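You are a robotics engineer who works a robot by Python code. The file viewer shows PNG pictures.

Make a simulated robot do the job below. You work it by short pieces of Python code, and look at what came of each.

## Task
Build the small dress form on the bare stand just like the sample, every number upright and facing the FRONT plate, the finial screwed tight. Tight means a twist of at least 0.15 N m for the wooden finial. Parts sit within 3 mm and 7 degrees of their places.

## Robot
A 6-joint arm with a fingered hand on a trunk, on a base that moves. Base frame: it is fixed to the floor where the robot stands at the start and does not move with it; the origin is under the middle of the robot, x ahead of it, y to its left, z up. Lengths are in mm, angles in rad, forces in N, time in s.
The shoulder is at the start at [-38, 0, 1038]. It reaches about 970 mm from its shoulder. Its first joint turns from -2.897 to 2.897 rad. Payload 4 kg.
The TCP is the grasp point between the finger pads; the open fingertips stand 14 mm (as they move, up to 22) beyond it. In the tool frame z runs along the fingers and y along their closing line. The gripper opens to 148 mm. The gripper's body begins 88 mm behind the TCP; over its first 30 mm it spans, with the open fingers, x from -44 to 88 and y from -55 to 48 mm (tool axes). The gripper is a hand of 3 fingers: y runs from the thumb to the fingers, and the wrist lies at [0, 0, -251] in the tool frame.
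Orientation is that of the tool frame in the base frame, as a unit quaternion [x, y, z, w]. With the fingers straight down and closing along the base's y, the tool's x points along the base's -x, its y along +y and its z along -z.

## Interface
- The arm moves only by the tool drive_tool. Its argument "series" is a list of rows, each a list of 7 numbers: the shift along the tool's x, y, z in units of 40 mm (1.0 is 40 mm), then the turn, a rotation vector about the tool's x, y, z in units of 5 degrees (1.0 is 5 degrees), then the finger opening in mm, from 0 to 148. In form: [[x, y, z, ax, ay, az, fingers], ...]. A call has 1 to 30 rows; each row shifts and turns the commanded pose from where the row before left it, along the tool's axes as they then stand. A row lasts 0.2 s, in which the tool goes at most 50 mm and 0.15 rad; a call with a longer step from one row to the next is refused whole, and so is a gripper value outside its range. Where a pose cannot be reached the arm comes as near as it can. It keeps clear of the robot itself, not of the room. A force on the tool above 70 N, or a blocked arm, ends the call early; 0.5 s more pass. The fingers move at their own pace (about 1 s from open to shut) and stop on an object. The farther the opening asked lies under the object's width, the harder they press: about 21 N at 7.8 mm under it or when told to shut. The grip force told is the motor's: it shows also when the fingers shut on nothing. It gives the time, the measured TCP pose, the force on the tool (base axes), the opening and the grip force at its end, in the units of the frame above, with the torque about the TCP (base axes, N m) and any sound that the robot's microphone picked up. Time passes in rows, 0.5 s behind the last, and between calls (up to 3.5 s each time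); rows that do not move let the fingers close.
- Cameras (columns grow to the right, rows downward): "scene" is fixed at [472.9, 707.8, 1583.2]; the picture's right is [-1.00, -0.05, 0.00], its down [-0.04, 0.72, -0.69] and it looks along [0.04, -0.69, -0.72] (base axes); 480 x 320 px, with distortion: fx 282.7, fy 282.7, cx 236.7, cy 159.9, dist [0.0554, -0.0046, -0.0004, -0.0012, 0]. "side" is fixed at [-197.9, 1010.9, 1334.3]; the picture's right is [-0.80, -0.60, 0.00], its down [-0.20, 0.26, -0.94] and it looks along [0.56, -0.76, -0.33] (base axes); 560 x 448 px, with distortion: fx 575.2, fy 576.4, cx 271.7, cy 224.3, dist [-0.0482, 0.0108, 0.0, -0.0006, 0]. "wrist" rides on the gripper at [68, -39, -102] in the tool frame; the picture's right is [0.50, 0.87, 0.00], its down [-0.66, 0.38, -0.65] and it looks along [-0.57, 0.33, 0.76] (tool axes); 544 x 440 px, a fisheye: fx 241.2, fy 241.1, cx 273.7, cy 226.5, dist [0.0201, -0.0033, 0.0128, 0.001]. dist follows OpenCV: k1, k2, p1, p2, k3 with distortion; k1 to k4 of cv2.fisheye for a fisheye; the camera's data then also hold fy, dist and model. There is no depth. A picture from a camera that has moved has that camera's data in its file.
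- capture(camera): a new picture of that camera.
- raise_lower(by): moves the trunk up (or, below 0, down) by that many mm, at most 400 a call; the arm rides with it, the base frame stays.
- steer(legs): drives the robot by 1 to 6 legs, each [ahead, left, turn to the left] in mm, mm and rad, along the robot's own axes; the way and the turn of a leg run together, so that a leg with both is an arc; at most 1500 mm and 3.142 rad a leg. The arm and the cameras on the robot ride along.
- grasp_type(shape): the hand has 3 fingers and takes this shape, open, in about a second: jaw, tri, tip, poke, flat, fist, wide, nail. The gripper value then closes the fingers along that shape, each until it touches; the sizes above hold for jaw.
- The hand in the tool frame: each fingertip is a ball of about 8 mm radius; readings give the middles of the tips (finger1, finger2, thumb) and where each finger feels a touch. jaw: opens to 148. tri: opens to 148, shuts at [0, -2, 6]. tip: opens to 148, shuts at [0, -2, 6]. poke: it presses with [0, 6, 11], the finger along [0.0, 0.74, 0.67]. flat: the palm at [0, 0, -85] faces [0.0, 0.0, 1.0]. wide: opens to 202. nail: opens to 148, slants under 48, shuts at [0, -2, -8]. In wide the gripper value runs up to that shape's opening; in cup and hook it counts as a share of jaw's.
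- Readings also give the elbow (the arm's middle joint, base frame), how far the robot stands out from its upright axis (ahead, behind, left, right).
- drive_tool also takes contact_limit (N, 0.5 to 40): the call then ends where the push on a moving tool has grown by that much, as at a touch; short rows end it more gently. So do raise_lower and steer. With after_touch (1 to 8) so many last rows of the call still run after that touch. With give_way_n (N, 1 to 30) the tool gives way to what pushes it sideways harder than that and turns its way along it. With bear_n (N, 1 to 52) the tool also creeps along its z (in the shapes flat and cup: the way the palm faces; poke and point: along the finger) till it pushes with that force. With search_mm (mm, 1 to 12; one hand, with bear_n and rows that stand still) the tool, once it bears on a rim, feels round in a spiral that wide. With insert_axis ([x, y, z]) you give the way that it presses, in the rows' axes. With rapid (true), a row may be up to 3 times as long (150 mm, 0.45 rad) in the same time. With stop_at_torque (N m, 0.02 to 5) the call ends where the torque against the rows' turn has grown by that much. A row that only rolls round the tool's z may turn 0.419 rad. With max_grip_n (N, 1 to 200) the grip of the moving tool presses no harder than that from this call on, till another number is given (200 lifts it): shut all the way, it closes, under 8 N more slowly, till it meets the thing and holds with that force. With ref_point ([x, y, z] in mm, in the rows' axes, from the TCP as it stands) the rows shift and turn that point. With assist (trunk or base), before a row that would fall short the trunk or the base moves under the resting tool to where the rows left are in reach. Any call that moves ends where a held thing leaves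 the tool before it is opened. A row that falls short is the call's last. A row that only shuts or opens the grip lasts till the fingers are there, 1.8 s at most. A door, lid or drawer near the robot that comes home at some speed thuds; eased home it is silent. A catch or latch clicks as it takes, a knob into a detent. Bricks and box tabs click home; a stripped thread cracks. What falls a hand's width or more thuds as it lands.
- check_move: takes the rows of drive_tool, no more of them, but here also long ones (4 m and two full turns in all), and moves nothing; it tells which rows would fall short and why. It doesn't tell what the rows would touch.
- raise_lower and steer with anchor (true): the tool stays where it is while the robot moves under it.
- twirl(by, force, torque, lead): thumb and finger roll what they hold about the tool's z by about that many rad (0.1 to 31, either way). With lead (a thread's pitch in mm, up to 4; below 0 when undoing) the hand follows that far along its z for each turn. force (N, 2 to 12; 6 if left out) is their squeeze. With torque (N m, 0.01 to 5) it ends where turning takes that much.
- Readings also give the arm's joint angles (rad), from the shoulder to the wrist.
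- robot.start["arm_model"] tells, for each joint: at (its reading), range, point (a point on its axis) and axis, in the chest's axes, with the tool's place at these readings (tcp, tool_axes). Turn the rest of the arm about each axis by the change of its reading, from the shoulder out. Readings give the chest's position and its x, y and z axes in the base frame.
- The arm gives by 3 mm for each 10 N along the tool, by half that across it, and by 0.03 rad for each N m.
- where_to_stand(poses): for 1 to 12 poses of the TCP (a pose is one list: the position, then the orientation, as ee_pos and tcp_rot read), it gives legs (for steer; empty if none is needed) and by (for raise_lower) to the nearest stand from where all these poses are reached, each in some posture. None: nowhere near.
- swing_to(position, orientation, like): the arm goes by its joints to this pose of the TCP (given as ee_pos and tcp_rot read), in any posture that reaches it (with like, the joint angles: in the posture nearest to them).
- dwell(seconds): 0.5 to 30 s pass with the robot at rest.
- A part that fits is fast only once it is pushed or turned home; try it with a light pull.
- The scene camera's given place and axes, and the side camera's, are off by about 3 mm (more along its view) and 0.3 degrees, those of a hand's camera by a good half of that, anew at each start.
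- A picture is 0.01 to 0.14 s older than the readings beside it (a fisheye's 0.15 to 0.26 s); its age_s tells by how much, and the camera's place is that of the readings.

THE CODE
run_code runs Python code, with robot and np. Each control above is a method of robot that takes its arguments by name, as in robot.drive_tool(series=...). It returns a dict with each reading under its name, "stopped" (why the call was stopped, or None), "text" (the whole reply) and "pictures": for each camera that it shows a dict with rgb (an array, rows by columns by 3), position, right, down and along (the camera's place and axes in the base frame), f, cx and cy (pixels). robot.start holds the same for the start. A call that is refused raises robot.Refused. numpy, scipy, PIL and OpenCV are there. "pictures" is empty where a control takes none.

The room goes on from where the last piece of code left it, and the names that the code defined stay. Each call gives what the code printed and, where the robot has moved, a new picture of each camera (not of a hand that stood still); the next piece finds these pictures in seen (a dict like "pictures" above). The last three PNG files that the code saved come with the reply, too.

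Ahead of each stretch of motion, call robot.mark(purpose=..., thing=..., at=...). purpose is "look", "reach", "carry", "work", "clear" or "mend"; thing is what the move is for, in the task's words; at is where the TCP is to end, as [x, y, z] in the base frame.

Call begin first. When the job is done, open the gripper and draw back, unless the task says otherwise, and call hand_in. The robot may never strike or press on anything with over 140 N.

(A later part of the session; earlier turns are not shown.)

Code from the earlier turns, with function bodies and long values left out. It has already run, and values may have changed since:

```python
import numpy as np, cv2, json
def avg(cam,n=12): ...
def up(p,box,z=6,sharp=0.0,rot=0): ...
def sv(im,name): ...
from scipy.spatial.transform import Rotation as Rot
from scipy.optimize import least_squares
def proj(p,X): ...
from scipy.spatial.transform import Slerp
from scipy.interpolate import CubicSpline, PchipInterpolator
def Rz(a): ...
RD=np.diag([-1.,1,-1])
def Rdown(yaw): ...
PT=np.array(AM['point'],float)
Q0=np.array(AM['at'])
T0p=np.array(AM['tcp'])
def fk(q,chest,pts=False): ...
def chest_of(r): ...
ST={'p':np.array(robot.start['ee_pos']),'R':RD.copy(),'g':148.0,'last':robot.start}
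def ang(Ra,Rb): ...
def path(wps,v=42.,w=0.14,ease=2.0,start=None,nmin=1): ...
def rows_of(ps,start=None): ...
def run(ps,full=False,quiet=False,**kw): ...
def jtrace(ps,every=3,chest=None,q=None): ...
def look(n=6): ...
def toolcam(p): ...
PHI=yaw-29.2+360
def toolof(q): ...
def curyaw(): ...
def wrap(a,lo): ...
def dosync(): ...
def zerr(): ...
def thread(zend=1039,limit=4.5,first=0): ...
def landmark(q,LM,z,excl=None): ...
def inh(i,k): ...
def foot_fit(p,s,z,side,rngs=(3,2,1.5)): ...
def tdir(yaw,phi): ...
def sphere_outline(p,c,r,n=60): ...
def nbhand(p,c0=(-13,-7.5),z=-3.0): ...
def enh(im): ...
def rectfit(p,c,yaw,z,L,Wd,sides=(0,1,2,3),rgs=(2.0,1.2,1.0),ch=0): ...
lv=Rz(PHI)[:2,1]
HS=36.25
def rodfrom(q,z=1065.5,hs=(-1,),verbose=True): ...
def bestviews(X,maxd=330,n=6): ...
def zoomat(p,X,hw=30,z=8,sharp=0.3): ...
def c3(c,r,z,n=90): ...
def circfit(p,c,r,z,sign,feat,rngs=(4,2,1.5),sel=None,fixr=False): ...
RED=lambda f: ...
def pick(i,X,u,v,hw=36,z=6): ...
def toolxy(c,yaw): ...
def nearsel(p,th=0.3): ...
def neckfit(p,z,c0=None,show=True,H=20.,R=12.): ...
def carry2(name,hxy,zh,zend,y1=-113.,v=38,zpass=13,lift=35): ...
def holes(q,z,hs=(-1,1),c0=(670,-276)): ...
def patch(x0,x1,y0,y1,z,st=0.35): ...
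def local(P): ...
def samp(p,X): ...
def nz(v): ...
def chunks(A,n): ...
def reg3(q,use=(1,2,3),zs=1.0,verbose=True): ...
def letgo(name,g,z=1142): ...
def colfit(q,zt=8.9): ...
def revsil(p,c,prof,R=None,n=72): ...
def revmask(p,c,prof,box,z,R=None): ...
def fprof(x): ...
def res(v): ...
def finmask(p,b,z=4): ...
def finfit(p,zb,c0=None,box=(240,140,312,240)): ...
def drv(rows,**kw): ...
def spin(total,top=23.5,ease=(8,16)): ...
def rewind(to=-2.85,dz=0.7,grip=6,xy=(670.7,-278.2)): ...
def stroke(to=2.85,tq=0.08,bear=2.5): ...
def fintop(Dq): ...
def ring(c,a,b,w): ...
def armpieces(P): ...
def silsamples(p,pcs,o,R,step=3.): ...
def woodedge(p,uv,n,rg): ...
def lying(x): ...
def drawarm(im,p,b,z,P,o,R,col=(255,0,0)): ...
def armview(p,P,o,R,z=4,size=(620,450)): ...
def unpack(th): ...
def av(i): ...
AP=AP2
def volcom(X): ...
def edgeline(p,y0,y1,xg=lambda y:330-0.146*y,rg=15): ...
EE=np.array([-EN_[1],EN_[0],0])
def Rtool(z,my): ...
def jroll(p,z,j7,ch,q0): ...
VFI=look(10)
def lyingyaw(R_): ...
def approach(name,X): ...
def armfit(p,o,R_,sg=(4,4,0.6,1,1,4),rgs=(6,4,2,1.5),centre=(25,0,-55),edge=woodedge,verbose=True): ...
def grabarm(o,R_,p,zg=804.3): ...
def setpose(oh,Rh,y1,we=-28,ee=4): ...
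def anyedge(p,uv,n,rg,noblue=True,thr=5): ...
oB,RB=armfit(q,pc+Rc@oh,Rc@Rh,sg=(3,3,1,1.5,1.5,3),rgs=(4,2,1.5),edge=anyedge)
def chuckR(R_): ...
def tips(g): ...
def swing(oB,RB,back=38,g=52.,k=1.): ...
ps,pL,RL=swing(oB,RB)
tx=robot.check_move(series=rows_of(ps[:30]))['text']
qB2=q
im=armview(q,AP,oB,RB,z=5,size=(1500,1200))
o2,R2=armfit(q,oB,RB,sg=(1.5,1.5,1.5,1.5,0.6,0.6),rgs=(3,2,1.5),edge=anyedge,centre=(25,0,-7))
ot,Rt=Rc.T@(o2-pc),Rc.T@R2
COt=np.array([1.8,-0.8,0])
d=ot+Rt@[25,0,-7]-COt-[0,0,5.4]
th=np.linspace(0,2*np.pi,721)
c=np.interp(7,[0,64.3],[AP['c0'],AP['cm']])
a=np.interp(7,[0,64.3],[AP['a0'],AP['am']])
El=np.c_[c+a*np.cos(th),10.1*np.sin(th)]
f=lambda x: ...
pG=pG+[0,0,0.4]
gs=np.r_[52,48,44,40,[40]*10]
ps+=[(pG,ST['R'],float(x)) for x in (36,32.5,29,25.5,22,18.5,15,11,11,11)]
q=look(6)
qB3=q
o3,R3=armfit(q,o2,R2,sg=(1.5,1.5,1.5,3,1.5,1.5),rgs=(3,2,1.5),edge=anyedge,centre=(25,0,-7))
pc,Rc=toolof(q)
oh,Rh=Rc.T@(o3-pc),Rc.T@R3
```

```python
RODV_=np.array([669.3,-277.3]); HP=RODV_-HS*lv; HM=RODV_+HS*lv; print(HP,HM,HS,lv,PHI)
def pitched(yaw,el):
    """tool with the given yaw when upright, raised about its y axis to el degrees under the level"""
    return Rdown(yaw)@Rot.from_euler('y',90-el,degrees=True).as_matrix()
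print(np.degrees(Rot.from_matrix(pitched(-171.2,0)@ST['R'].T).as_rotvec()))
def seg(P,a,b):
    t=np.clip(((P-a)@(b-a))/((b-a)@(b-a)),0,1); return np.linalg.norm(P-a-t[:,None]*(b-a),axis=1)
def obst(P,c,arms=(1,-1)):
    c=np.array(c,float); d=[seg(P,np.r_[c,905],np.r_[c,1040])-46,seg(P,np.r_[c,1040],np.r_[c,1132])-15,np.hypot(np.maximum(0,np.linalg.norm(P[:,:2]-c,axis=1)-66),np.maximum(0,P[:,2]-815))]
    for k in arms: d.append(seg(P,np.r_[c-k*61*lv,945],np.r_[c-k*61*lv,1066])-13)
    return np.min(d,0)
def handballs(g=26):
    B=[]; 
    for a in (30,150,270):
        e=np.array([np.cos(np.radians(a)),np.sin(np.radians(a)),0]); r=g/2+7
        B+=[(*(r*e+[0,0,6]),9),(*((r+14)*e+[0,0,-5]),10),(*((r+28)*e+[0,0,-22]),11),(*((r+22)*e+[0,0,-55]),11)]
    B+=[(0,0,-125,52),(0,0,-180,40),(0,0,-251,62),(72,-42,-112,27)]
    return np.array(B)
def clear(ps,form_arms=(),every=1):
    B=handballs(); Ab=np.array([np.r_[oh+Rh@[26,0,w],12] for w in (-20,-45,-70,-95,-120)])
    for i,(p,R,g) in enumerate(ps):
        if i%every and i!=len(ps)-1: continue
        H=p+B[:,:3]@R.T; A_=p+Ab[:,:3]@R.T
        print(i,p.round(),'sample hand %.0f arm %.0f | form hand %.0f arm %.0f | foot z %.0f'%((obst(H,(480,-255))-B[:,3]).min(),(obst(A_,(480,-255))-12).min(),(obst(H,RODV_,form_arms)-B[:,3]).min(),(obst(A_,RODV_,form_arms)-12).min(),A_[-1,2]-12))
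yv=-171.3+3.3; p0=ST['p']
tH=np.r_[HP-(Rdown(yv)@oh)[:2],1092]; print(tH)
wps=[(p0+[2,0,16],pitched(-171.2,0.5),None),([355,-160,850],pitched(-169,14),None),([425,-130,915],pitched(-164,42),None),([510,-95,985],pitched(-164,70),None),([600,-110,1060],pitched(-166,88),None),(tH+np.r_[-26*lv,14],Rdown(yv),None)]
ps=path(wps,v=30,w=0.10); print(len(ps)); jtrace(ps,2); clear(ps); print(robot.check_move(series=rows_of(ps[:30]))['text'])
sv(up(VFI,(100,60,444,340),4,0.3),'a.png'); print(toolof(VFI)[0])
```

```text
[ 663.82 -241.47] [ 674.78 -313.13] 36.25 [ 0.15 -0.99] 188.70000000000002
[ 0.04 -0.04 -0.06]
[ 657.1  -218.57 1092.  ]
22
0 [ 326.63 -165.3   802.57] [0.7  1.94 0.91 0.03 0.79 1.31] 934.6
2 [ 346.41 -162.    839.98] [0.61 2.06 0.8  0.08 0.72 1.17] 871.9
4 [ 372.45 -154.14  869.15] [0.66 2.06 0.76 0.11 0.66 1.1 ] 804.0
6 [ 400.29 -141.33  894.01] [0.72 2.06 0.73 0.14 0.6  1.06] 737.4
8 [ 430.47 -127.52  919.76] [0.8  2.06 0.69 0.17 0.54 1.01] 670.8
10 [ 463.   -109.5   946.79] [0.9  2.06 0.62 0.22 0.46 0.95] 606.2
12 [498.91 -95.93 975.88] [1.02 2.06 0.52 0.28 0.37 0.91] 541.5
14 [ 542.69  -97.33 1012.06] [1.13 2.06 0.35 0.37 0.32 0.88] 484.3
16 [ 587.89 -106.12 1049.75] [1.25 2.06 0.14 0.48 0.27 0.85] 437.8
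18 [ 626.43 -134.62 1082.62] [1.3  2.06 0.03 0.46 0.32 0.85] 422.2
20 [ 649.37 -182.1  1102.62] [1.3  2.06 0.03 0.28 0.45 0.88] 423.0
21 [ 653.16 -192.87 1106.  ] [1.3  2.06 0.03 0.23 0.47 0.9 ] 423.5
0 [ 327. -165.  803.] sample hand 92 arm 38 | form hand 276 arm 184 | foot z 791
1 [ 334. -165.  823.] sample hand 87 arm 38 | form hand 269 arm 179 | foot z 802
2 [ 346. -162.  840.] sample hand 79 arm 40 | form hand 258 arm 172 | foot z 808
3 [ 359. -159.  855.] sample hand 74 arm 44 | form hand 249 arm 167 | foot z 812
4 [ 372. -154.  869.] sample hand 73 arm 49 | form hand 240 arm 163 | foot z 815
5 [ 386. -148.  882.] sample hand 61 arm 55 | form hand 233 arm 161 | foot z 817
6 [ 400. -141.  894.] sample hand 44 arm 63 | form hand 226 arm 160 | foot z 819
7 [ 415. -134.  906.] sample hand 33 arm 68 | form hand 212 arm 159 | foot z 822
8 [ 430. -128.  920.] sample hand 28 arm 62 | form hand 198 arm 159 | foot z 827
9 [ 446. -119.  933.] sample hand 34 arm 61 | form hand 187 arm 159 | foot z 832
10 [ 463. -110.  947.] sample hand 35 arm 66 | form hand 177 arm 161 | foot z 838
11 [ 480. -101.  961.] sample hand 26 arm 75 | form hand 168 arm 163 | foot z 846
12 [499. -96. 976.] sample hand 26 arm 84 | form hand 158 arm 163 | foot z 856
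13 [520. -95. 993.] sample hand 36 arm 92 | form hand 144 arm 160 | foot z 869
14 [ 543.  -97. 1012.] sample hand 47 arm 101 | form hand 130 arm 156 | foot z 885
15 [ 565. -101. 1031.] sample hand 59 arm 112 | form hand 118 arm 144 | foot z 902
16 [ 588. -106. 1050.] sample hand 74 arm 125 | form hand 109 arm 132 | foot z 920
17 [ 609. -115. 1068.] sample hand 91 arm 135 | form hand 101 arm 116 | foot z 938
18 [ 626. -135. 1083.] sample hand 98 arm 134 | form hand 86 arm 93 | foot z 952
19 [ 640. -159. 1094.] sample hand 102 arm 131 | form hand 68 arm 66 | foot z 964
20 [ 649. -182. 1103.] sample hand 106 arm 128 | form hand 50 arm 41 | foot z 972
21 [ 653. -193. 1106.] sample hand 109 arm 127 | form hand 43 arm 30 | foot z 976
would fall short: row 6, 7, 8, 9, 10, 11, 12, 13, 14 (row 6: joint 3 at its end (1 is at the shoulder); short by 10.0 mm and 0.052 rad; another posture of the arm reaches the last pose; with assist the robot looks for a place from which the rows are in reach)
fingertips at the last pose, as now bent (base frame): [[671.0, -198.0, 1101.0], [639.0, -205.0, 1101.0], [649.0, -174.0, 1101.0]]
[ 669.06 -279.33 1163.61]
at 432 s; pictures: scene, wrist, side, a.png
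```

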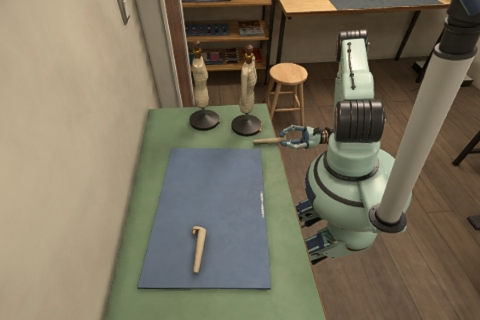

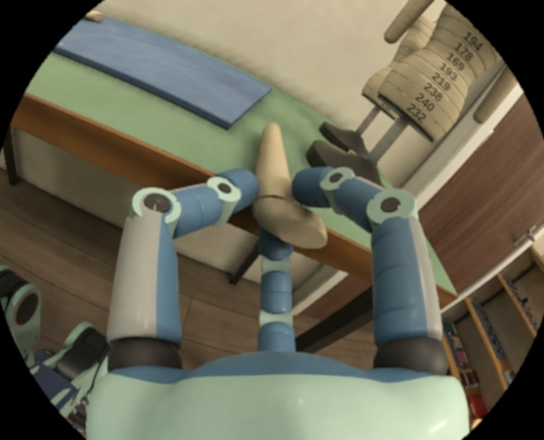

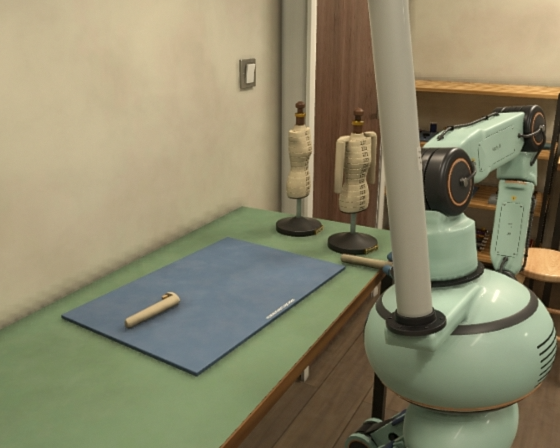

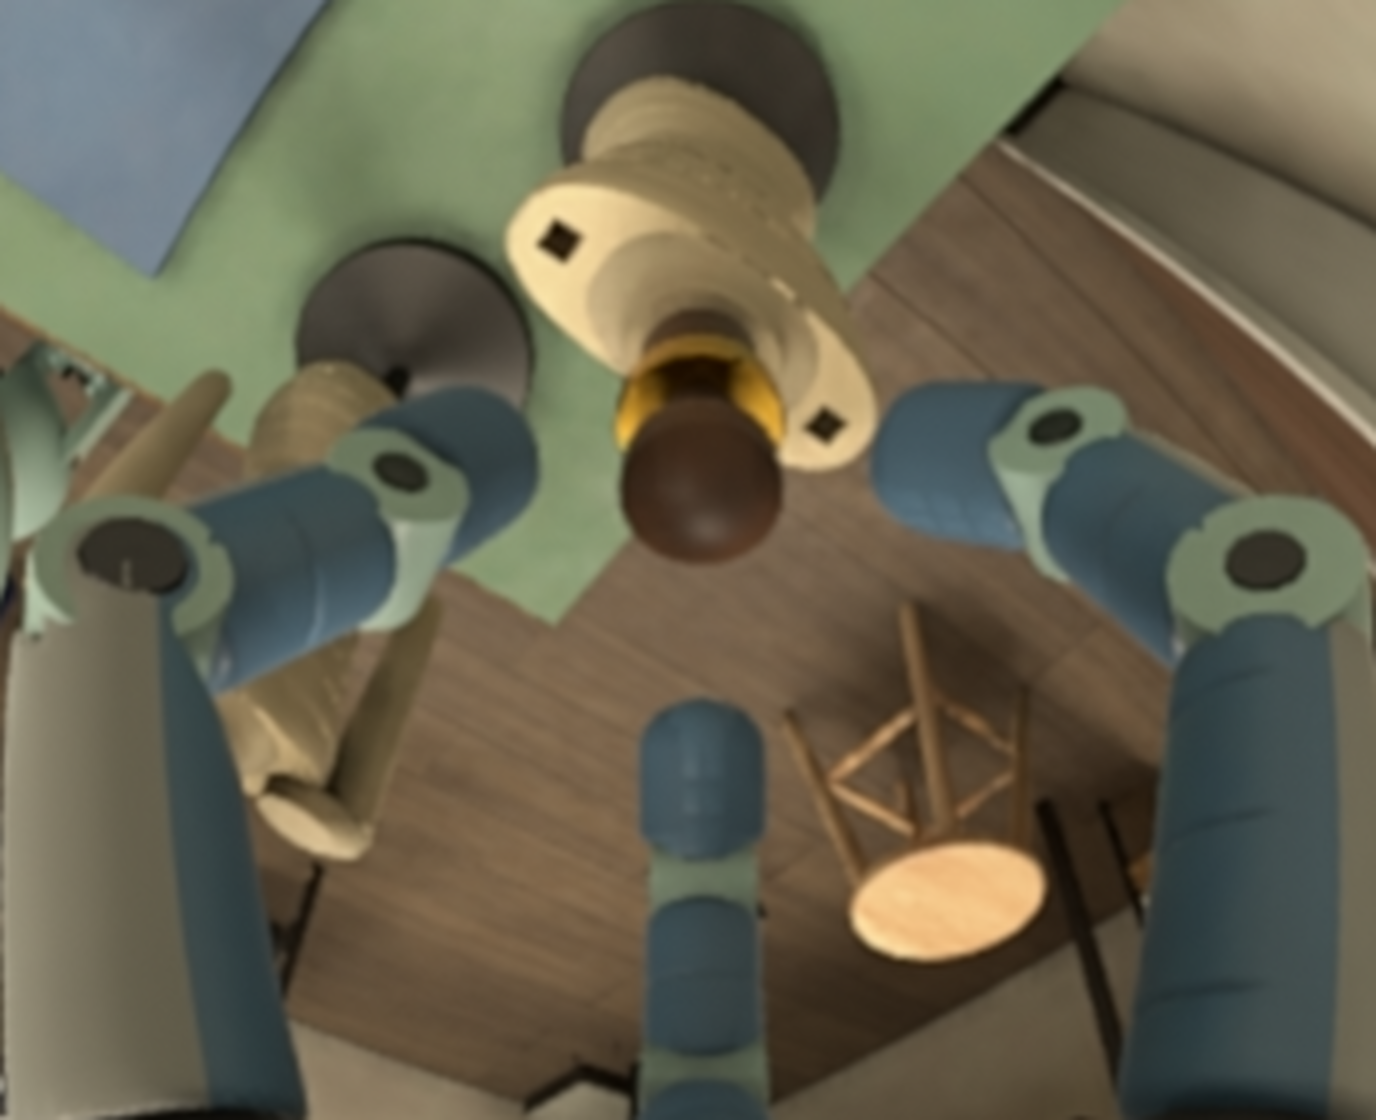

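```python
am=robot.start['arm_model']
AX=np.array(am['axis'],float); print(PT.shape,Q0,T0p); print(fk(np.array(ST['last']['joint angles']),chest_of(ST['last']))[0],ST['p'])
SH=fk(np.array(ST['last']['joint angles']),chest_of(ST['last']),True)[2][1]; print('shoulder',SH)
BH=handballs()
def armballs(): return np.array([oh+Rh@[26,0,w] for w in (-20,-45,-70,-95,-120)])
def raisepath(x,pend,yend,tail=[]):
    x=x.reshape(-1,4); els=(12,35,62,86)
    return [(ST['p']+[1,0,14],pitched(-171.2,0.4),None)]+[(k[:3],pitched(k[3],e),None) for k,e in zip(x,els)]+tail+[(pend,Rdown(yend),None)]
def dense(wps,n=60):
    Pp=np.array([ST['p']]+[w[0] for w in wps]); Rs=[ST['R']]+[w[1] for w in wps]
    T=np.r_[0,np.cumsum([max(np.linalg.norm(Pp[i+1]-Pp[i])/30,ang(Rs[i],Rs[i+1])/0.10,1e-3) for i in range(len(Pp)-1)])]
    tt=np.linspace(0,T[-1],n); tt[-1]=T[-1]; return PchipInterpolator(T,Pp)(tt),Slerp(T,Rot.from_matrix(np.array(Rs)))(tt).as_matrix(),T[-1]
pend=tH+np.r_[-26*lv,14]
x0=np.array([[340,-165,838,-167],[372,-165,880,-153],[405,-135,925,-148],[500,-90,985,-160]],float).ravel()
def cost(x):
    Pp,Rr,T=dense(raisepath(x,pend,yv)); Ab=armballs()
    H=(Pp[:,None]+np.einsum('nij,kj->nki',Rr,BH[:,:3])); A_=(Pp[:,None]+np.einsum('nij,kj->nki',Rr,Ab))
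    ch=(obst(H.reshape(-1,3),(480,-255)).reshape(len(Pp),-1)-BH[:,3]).min(1); ca=(obst(A_.reshape(-1,3),(480,-255)).reshape(len(Pp),-1)-12).min(1)
    dw=np.linalg.norm(Pp-251*Rr[:,:,2]-SH,axis=1); fz=A_[:,-1,2]-12
    return np.r_[np.maximum(0,36-ch),np.maximum(0,34-ca),2*np.maximum(0,300-dw),np.maximum(0,800-fz[6:]),0.05*np.maximum(0,fz[:24]-815),0.5*T,0.15*np.diff(Pp,2,axis=0).ravel()*5,0.02*(x-x0)]
so=least_squares(cost,x0,diff_step=1e-4); XR=so.x; print(XR.reshape(-1,4).round(),so.cost)
ps=path(raisepath(XR,pend,yv),v=30,w=0.10); print(len(ps)); jtrace(ps,2); clear(ps); print(robot.check_move(series=rows_of(ps[:30]))['text'])
```

```text
(7, 3) [ 0.92  0.01  0.    1.68  0.15  1.34 -2.52] [ 312.4 -310.5  124.3]
[ 324.44 -164.31  790.89] [ 325.37 -165.3   790.73]
shoulder [ 163.67   60.18 1073.45]
[[ 333. -168.  850. -167.]
 [ 359. -174.  896. -156.]
 [ 418. -126.  977. -151.]
 [ 519.  -90. 1046. -156.]] 71.71062031691369
24
0 [ 326.19 -165.3   802.65] [ 1.72  1.33  2.23  1.23  1.6  -2.  ] 0.0
2 [ 331.61 -167.33  844.44] [ 1.72  1.07  2.36  1.23  1.46 -1.88] 0.0
4 [ 340.54 -170.63  868.94] [ 1.66  0.83  2.42  1.22  1.33 -1.74] 0.0
6 [ 353.24 -173.82  887.39] [ 1.57  0.62  2.44  1.19  1.22 -1.56] 0.0
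8 [ 370.22 -168.7   914.03] [ 1.46  0.38  2.47  1.14  1.1  -1.34] 0.0
10 [ 394.04 -145.18  948.61] [ 1.28  0.1   2.5   1.04  0.97 -1.02] 0.0
12 [ 424.88 -122.33  983.08] [ 1.04 -0.1   2.45  0.82  0.87 -0.55] 0.0
14 [ 469.08 -101.31 1016.08] [ 0.74 -0.17  2.3   0.49  0.85  0.07] 0.0
16 [ 518.04  -89.6  1045.39] [ 0.49 -0.1   2.07  0.17  0.98  0.57] 0.0
18 [ 568.69 -104.23 1071.81] [0.46 0.02 1.84 0.12 1.1  0.73] 0.0
20 [ 611.97 -140.05 1091.39] [0.48 0.15 1.6  0.1  1.22 0.79] 0.0
22 [ 646.52 -183.16 1103.97] [0.52 0.29 1.36 0.09 1.34 0.82] 0.0
23 [ 653.16 -192.87 1106.  ] [0.53 0.33 1.3  0.09 1.37 0.82] 0.0
0 [ 326. -165.  803.] sample hand 92 arm 38 | form hand 276 arm 184 | foot z 791
1 [ 329. -166.  825.] sample hand 91 arm 40 | form hand 274 arm 185 | foot z 804
2 [ 332. -167.  844.] sample hand 89 arm 43 | form hand 271 arm 185 | foot z 813
3 [ 336. -169.  858.] sample hand 89 arm 46 | form hand 268 arm 186 | foot z 817
4 [ 341. -171.  869.] sample hand 88 arm 47 | form hand 264 arm 187 | foot z 817
5 [ 346. -172.  878.] sample hand 83 arm 48 | form hand 259 arm 187 | foot z 816
6 [ 353. -174.  887.] sample hand 73 arm 49 | form hand 254 arm 187 | foot z 816
7 [ 361. -174.  899.] sample hand 63 arm 50 | form hand 247 arm 187 | foot z 819
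8 [ 370. -169.  914.] sample hand 56 arm 55 | form hand 236 arm 188 | foot z 824
9 [ 381. -158.  931.] sample hand 45 arm 65 | form hand 226 arm 191 | foot z 833
10 [ 394. -145.  949.] sample hand 37 arm 64 | form hand 217 arm 195 | foot z 843
11 [ 408. -133.  966.] sample hand 36 arm 63 | form hand 208 arm 200 | foot z 854
12 [ 425. -122.  983.] sample hand 41 arm 63 | form hand 198 arm 201 | foot z 865
13 [ 446. -111. 1000.] sample hand 38 arm 66 | form hand 186 arm 200 | foot z 878
14 [ 469. -101. 1016.] sample hand 37 arm 73 | form hand 175 arm 199 | foot z 890
15 [ 493.  -93. 1031.] sample hand 37 arm 83 | form hand 166 arm 193 | foot z 903
16 [ 518.  -90. 1045.] sample hand 44 arm 93 | form hand 156 arm 183 | foot z 916
17 [ 544.  -93. 1059.] sample hand 53 arm 102 | form hand 142 arm 165 | foot z 929
18 [ 569. -104. 1072.] sample hand 65 arm 110 | form hand 125 arm 143 | foot z 942
19 [ 591. -120. 1083.] sample hand 79 arm 118 | form hand 107 arm 119 | foot z 952
20 [ 612. -140. 1091.] sample hand 89 arm 120 | form hand 87 arm 92 | foot z 961
21 [ 631. -162. 1099.] sample hand 96 arm 121 | form hand 68 arm 65 | foot z 968
22 [ 647. -183. 1104.] sample hand 105 arm 125 | form hand 51 arm 41 | foot z 974
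23 [ 653. -193. 1106.] sample hand 109 arm 127 | form hand 43 arm 30 | foot z 976
every row is in reach
fingertips at the last pose, as now bent (base frame): [[671.0, -198.0, 1101.0], [639.0, -205.0, 1101.0], [649.0, -174.0, 1101.0]]
at 432 s; pictures: scene, wrist, side
```

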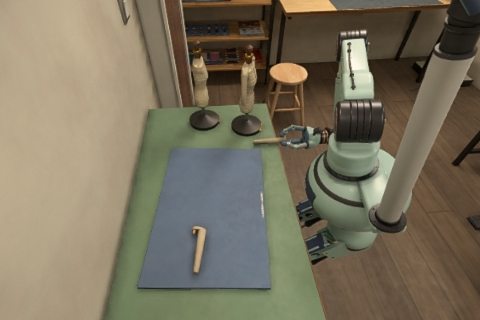

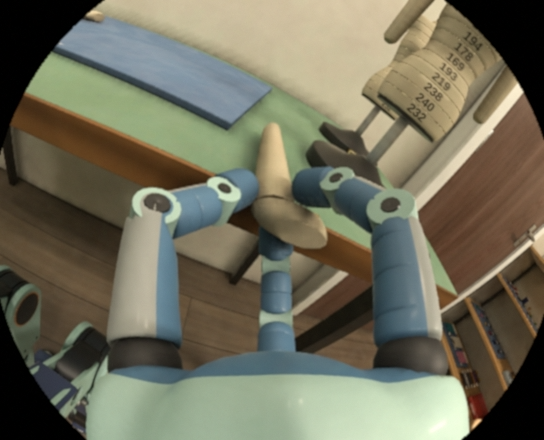

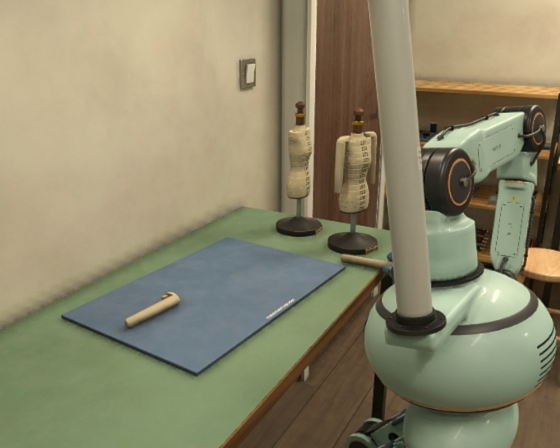

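```python
qt=toolcam(qB3); b=(200,130,420,320); z=7
im=up(qB3,b,z,0.3); pegt=oh+Rh@[0,0,-11.4]
def tproj(X): return proj(qt,np.asarray(X)@RD.T)
for (dx,dy,h),col in zip([(0,0,12),(0,14,8),(4,18,10),(6,22,14),(0,26,29),(8,26,20),(0,0,3)],[(255,0,0),(0,255,0),(0,0,255),(255,255,0),(255,0,255),(0,255,255),(255,255,255)]):
    cc=pegt+[-dx,dy,h]; sq=np.array([[1,1,0],[1,-1,0],[-1,-1,0],[-1,1,0]])*3.65
    uv=(tproj(cc+sq)-b[:2]+.5)*z-.5; cv2.polylines(im,[uv.astype(np.int32)],True,col,2,cv2.LINE_AA); cv2.putText(im,str((dx,dy,h)),tuple(int(v) for v in uv[0]),0,0.6,col,2)
sv(im,'a.png')
```

```text
at 432 s; pictures: a.png
```

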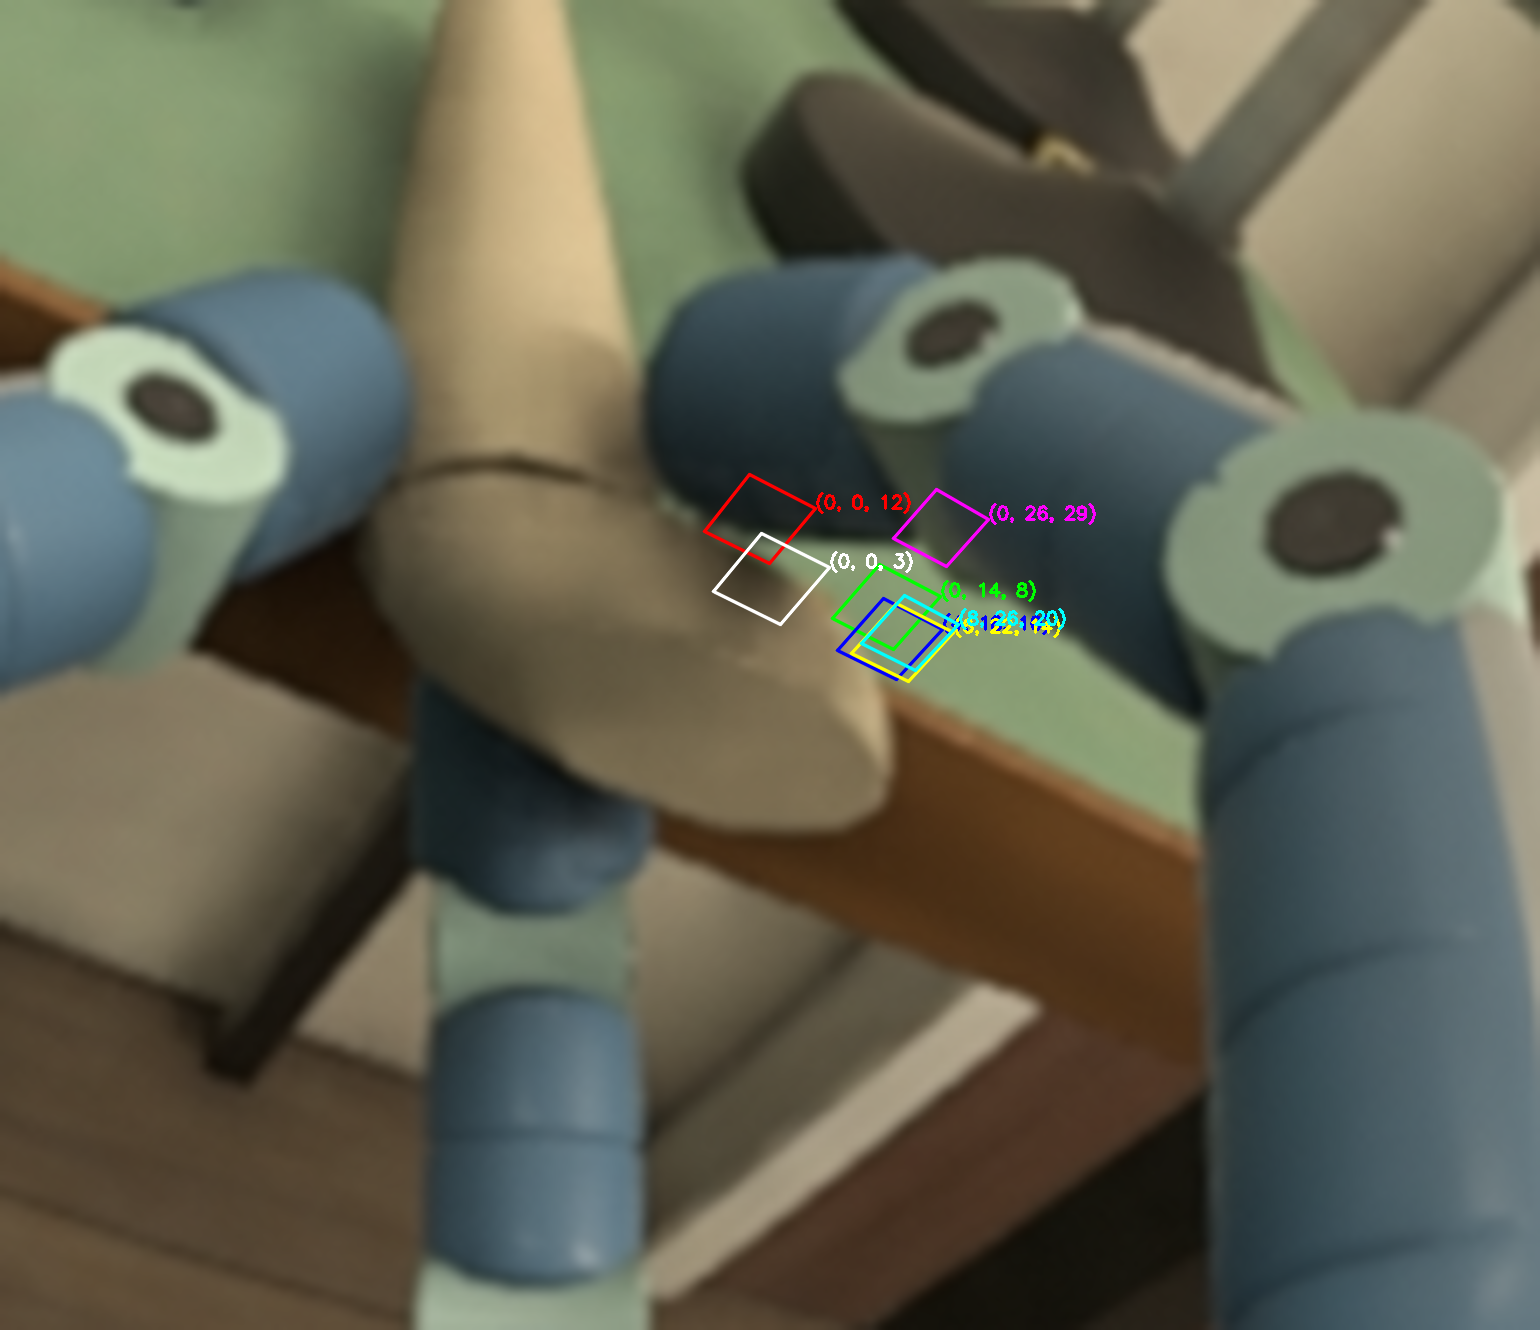

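```python
def overhole(H,oh,Rh,hyaw,dx=0,dy=0,h=0,z0=1064.3):
    """tool pose that hangs the arm upright with its peg's tip h over the hole H; dy outward, dx toward the camera's side"""
    Ra=Rdown(hyaw)@np.array([[0,-1,0],[-1,0,0],[0,0,-1.]]); R=Ra@Rh.T
    return np.r_[H,z0+h]+dy*Ra[:,0]-dx*Ra[:,1]-R@(oh+Rh@[0,0,-11.4]),R
pe,Re=overhole(HP,oh,Rh,-171.3,3,20,10); print(pe,Re,np.degrees(Rot.from_matrix(Re@Rdown(yv).T).as_rotvec()))
WB=raisepath(XR,pe,yv,tail=[(np.array([605,-128,1083.]),Rdown(-163),None)])
robot.mark(purpose='carry',thing='arm',at=[float(x) for x in overhole(HP,oh,Rh,-171.3,0,0,-11.4)[0]])
ps=path([WB[0],(ST['p']+[3,-0.5,28],pitched(-170.5,4),None)],v=9,w=0.03); print(len(ps))
r=run(ps+[ps[-1]]); dosync(); q=look(6); pc,Rc=toolof(q)
o3,R3=armfit(q,pc+Rc@oh,Rc@Rh,sg=(1.5,1.5,1.5,3,2.5,2.5),rgs=(3,2,1.5),edge=anyedge,centre=(25,0,-7))
sv(armview(q,AP,o3,R3,z=6,size=(1500,1300)),'a.png'); print(Rc.T@(o3-pc),Rc.T@R3)
```

```text
[ 659.73 -197.72 1083.97] [[ 1.    0.09 -0.01]
 [ 0.09 -1.    0.  ]
 [-0.01 -0.   -1.  ]] [ 0.03  0.54 -6.68]
6
t 434.0 stop: None | pos [ 329.6 -167.3  819.4] err [ 1.23 -1.5   0.67] rot err deg [-0.23 -0.2  -0.32]
   F [-0.9, -0.4, -0.9] T [-0.02, -0.01, 0.01] w 26.4 gf 8.6 tips [[15.9, 8.9, 5.0], [-16.1, 8.6, 5.2], [0.1, -19.2, 5.5]] q [1.728, 1.237, 0.0, 2.293, 1.239, 1.545, -1.97]
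    {'touch': [[11.1, 7.6, 5.2], [-9.4, 8.5, 5.6], [-0.9, -13.2, 5.0]], "joints allow a turn about the tool's z of": [4.887, -1.047]}
sync 14 [-0.05 -0.01  0.19] [ 0.01  0.   -0.02] rms 0.28
  armfit [-1.45  0.96  0.87 -1.04  0.57 -0.55] n 103 of 153 med px 0.28 sd [0.54 0.33 0.61 0.82 0.42 0.25]
[ 3.08 22.51 -3.37] [[-0.07 -1.    0.  ]
 [-1.    0.07 -0.01]
 [ 0.01 -0.   -1.  ]]
at 434 s; pictures: scene, wrist, side, a.png
```

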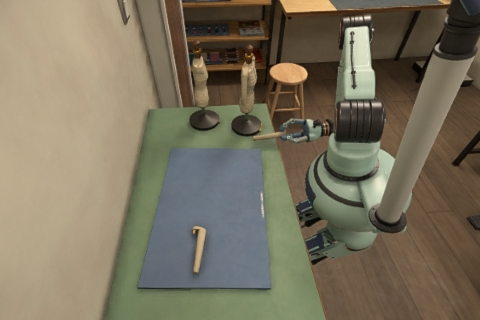

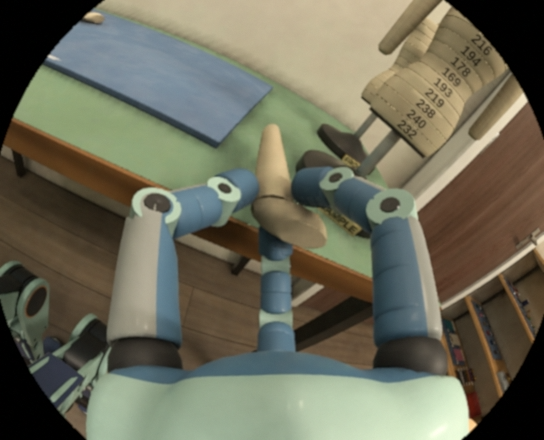

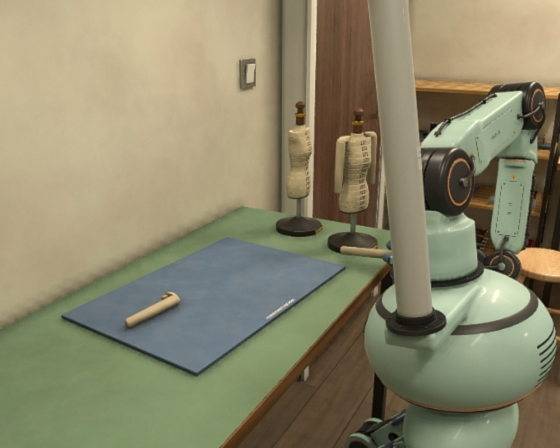

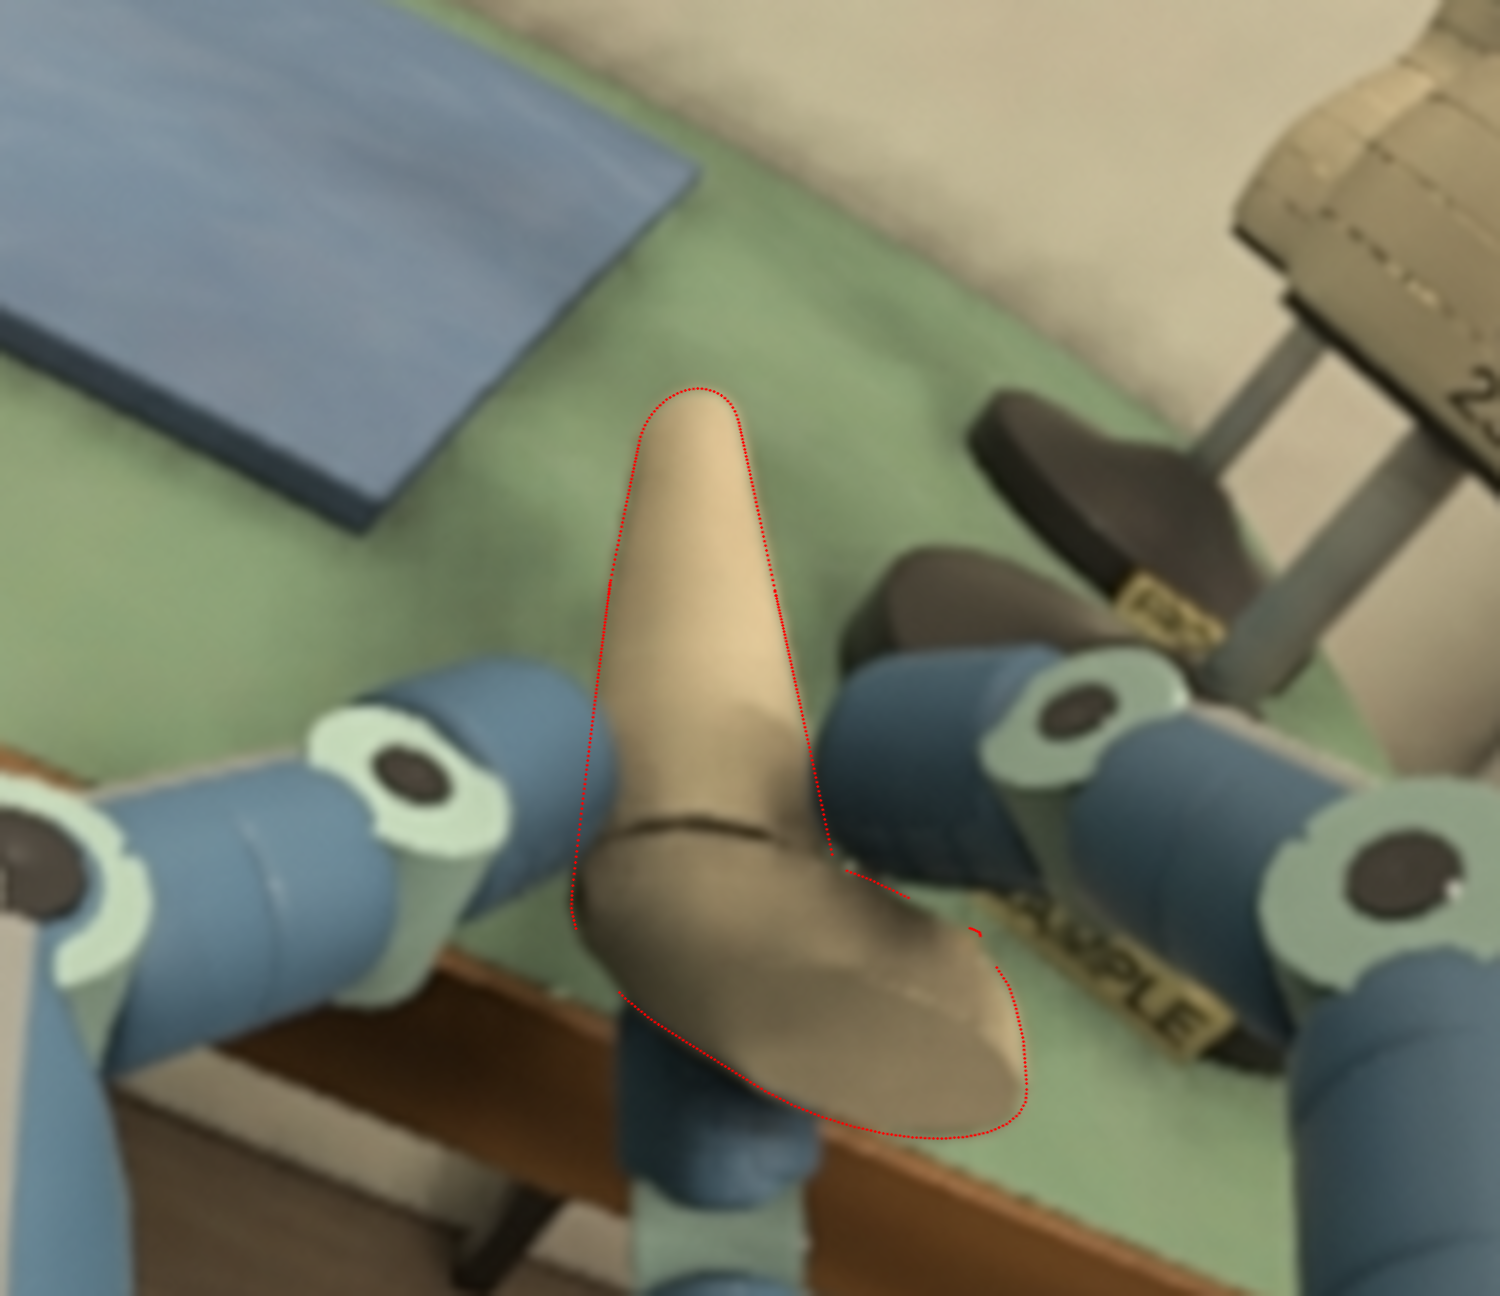

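```python
qB4=q
wps=WB[1:-2]+[(np.array([610,-128,1078.]),Rdown(-166),None),(pe,Re,None)]
ps=path(wps,v=28,w=0.095,ease=2.5); print(len(ps)); clear(ps,every=3); tx=robot.check_move(series=rows_of(ps[:30]))['text']; assert 'every row is in reach' in tx,tx
r=run(ps+[ps[-1]]); dosync(); ST['yaw']=wrap(curyaw(),-290); q=look(8); qB5=q; pc,Rc=toolof(q)
sv(up(q,(150,100,450,350),5,0.3),'a.png')
```

```text
25
0 [ 329. -166.  826.] sample hand 90 arm 39 | form hand 273 arm 184 | foot z 804
3 [ 339. -170.  866.] sample hand 88 arm 47 | form hand 265 arm 187 | foot z 817
6 [ 357. -174.  893.] sample hand 68 arm 50 | form hand 252 arm 187 | foot z 817
9 [ 386. -154.  937.] sample hand 41 arm 66 | form hand 223 arm 192 | foot z 836
12 [ 428. -120.  986.] sample hand 41 arm 63 | form hand 196 arm 201 | foot z 868
15 [ 492.  -93. 1032.] sample hand 37 arm 82 | form hand 166 arm 194 | foot z 903
18 [ 565. -101. 1065.] sample hand 62 arm 109 | form hand 126 arm 148 | foot z 935
21 [ 630. -148. 1081.] sample hand 94 arm 128 | form hand 71 arm 79 | foot z 951
24 [ 660. -198. 1084.] sample hand 101 arm 131 | form hand 26 arm 24 | foot z 954
t 439.5 stop: None | pos [ 659.2 -198.2 1084. ] err [-0.53 -0.48  0.03] rot err deg [-0.2   0.03  0.06]
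   F [0.1, 0.3, 0.2] T [0.0, -0.01, 0.0] w 26.2 gf 8.5 tips [[15.7, 9.3, 5.1], [-15.5, 10.1, 4.7], [-0.1, -18.6, 4.7]] q [0.529, 0.358, 0.0, 1.312, 0.084, 1.333, 0.937]
    {'touch': [[10.8, 6.9, 5.1], [-9.6, 8.5, 5.1], [-0.3, -11.9, 4.8]], "joints allow a turn about the tool's z of": [1.92, -3.84]}
sync 14 [ 0.22 -0.05  0.41] [ 0.02 -0.04  0.01] rms 0.28
at 440 s; pictures: scene, wrist, side, a.png
```

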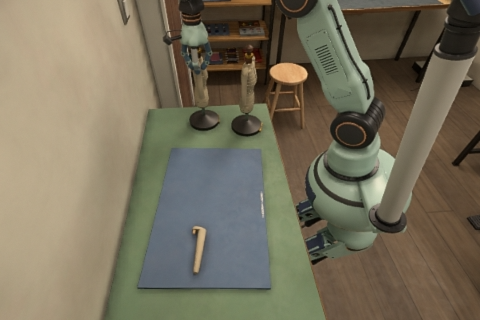

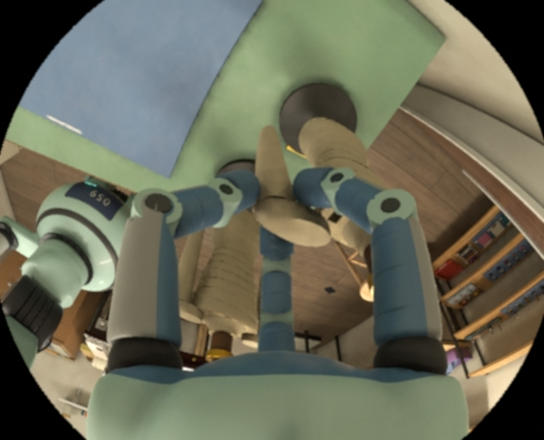

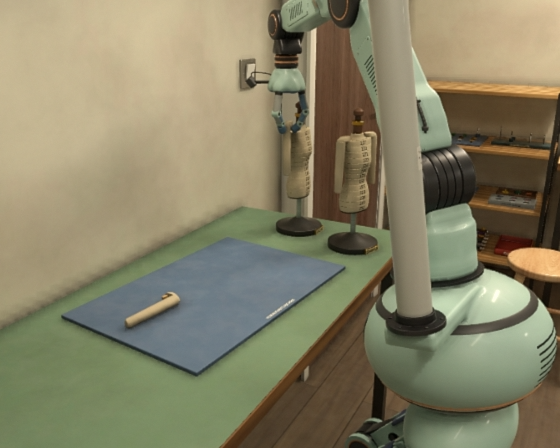

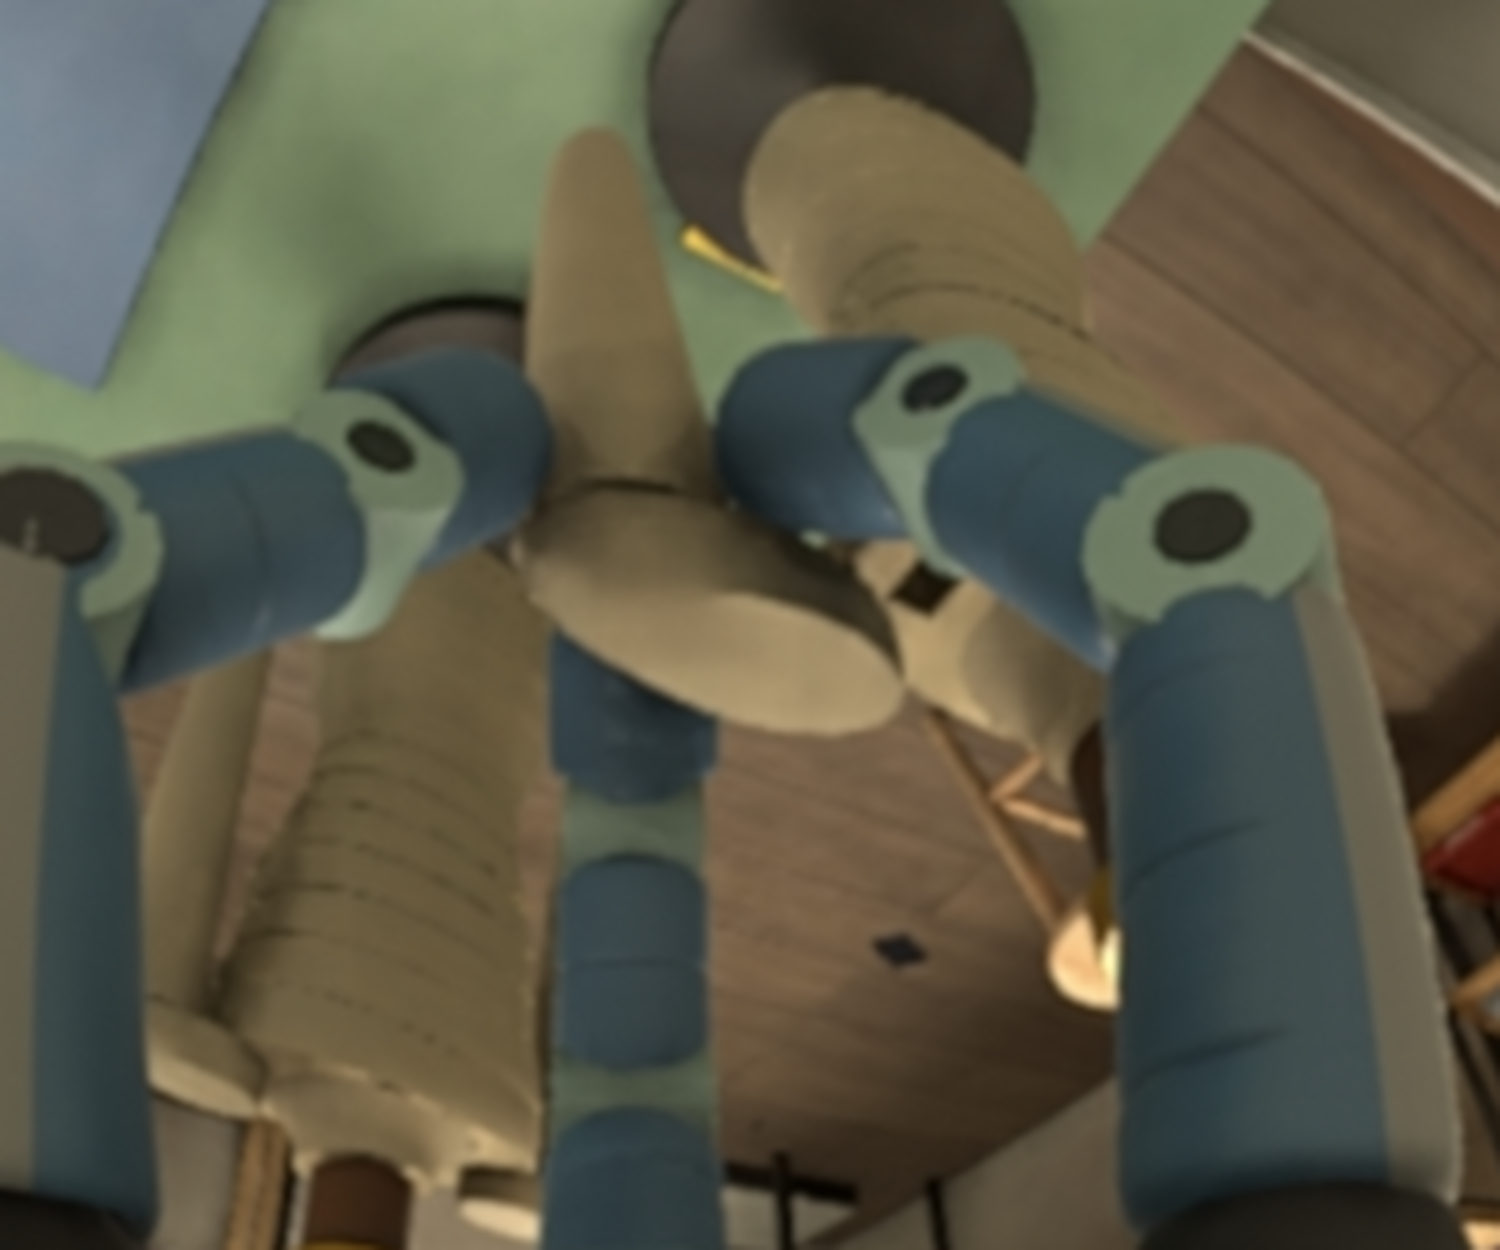

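```python
qB5=avg('wrist',20); q=qB5; pc,Rc=toolof(q)
o3,R3=armfit(q,pc+Rc@oh,Rc@Rh,sg=(1.0,1.0,1.0,3,3,5),rgs=(4,2,1.5),edge=lambda *a:anyedge(*a,noblue=False,thr=3.5),centre=(25,0,-7))
print(Rc.T@(o3-pc),Rc.T@R3)
b=(240,180,370,270); z=12
def ringsdraw(im,p,b,z,P,o,R):
    for X,col in ((ring(P['ct'],P['At'],P['Bt'],P['h2']),(0,255,255)),(ring(P['cc'],P['A'],P['B'],0),(255,255,0))):
        for u in (proj(p,X@R.T+o)-np.array(b[:2])+.5)*z-.5: cv2.circle(im,(int(u[0]),int(u[1])),2,col,-1)
im=np.clip(up(q,b,z,0.3)*1.35,0,255).astype(np.uint8); sv(im,'b.png'); drawarm(im,q,b,z,AP,o3,R3); ringsdraw(im,q,b,z,AP,o3,R3); sv(im,'a.png')
b2=(245,145,335,220); im=up(qB2,b2,16,0.3); drawarm(im,qB2,b2,16,AP,o2,R2); ringsdraw(im,qB2,b2,16,AP,o2,R2); sv(im,'c.png')
```

```text
armfit [0.73 0.45 1.42 0.44 1.87 4.71] n 135 of 152 med px 0.15 sd [0.4  0.39 0.46 0.23 0.23 0.68]
[ 4.83 23.27 -2.89] [[-0.14 -0.99  0.02]
 [-0.99  0.14  0.01]
 [-0.01 -0.02 -1.  ]]
at 440 s; pictures: b.png, a.png, c.png
```

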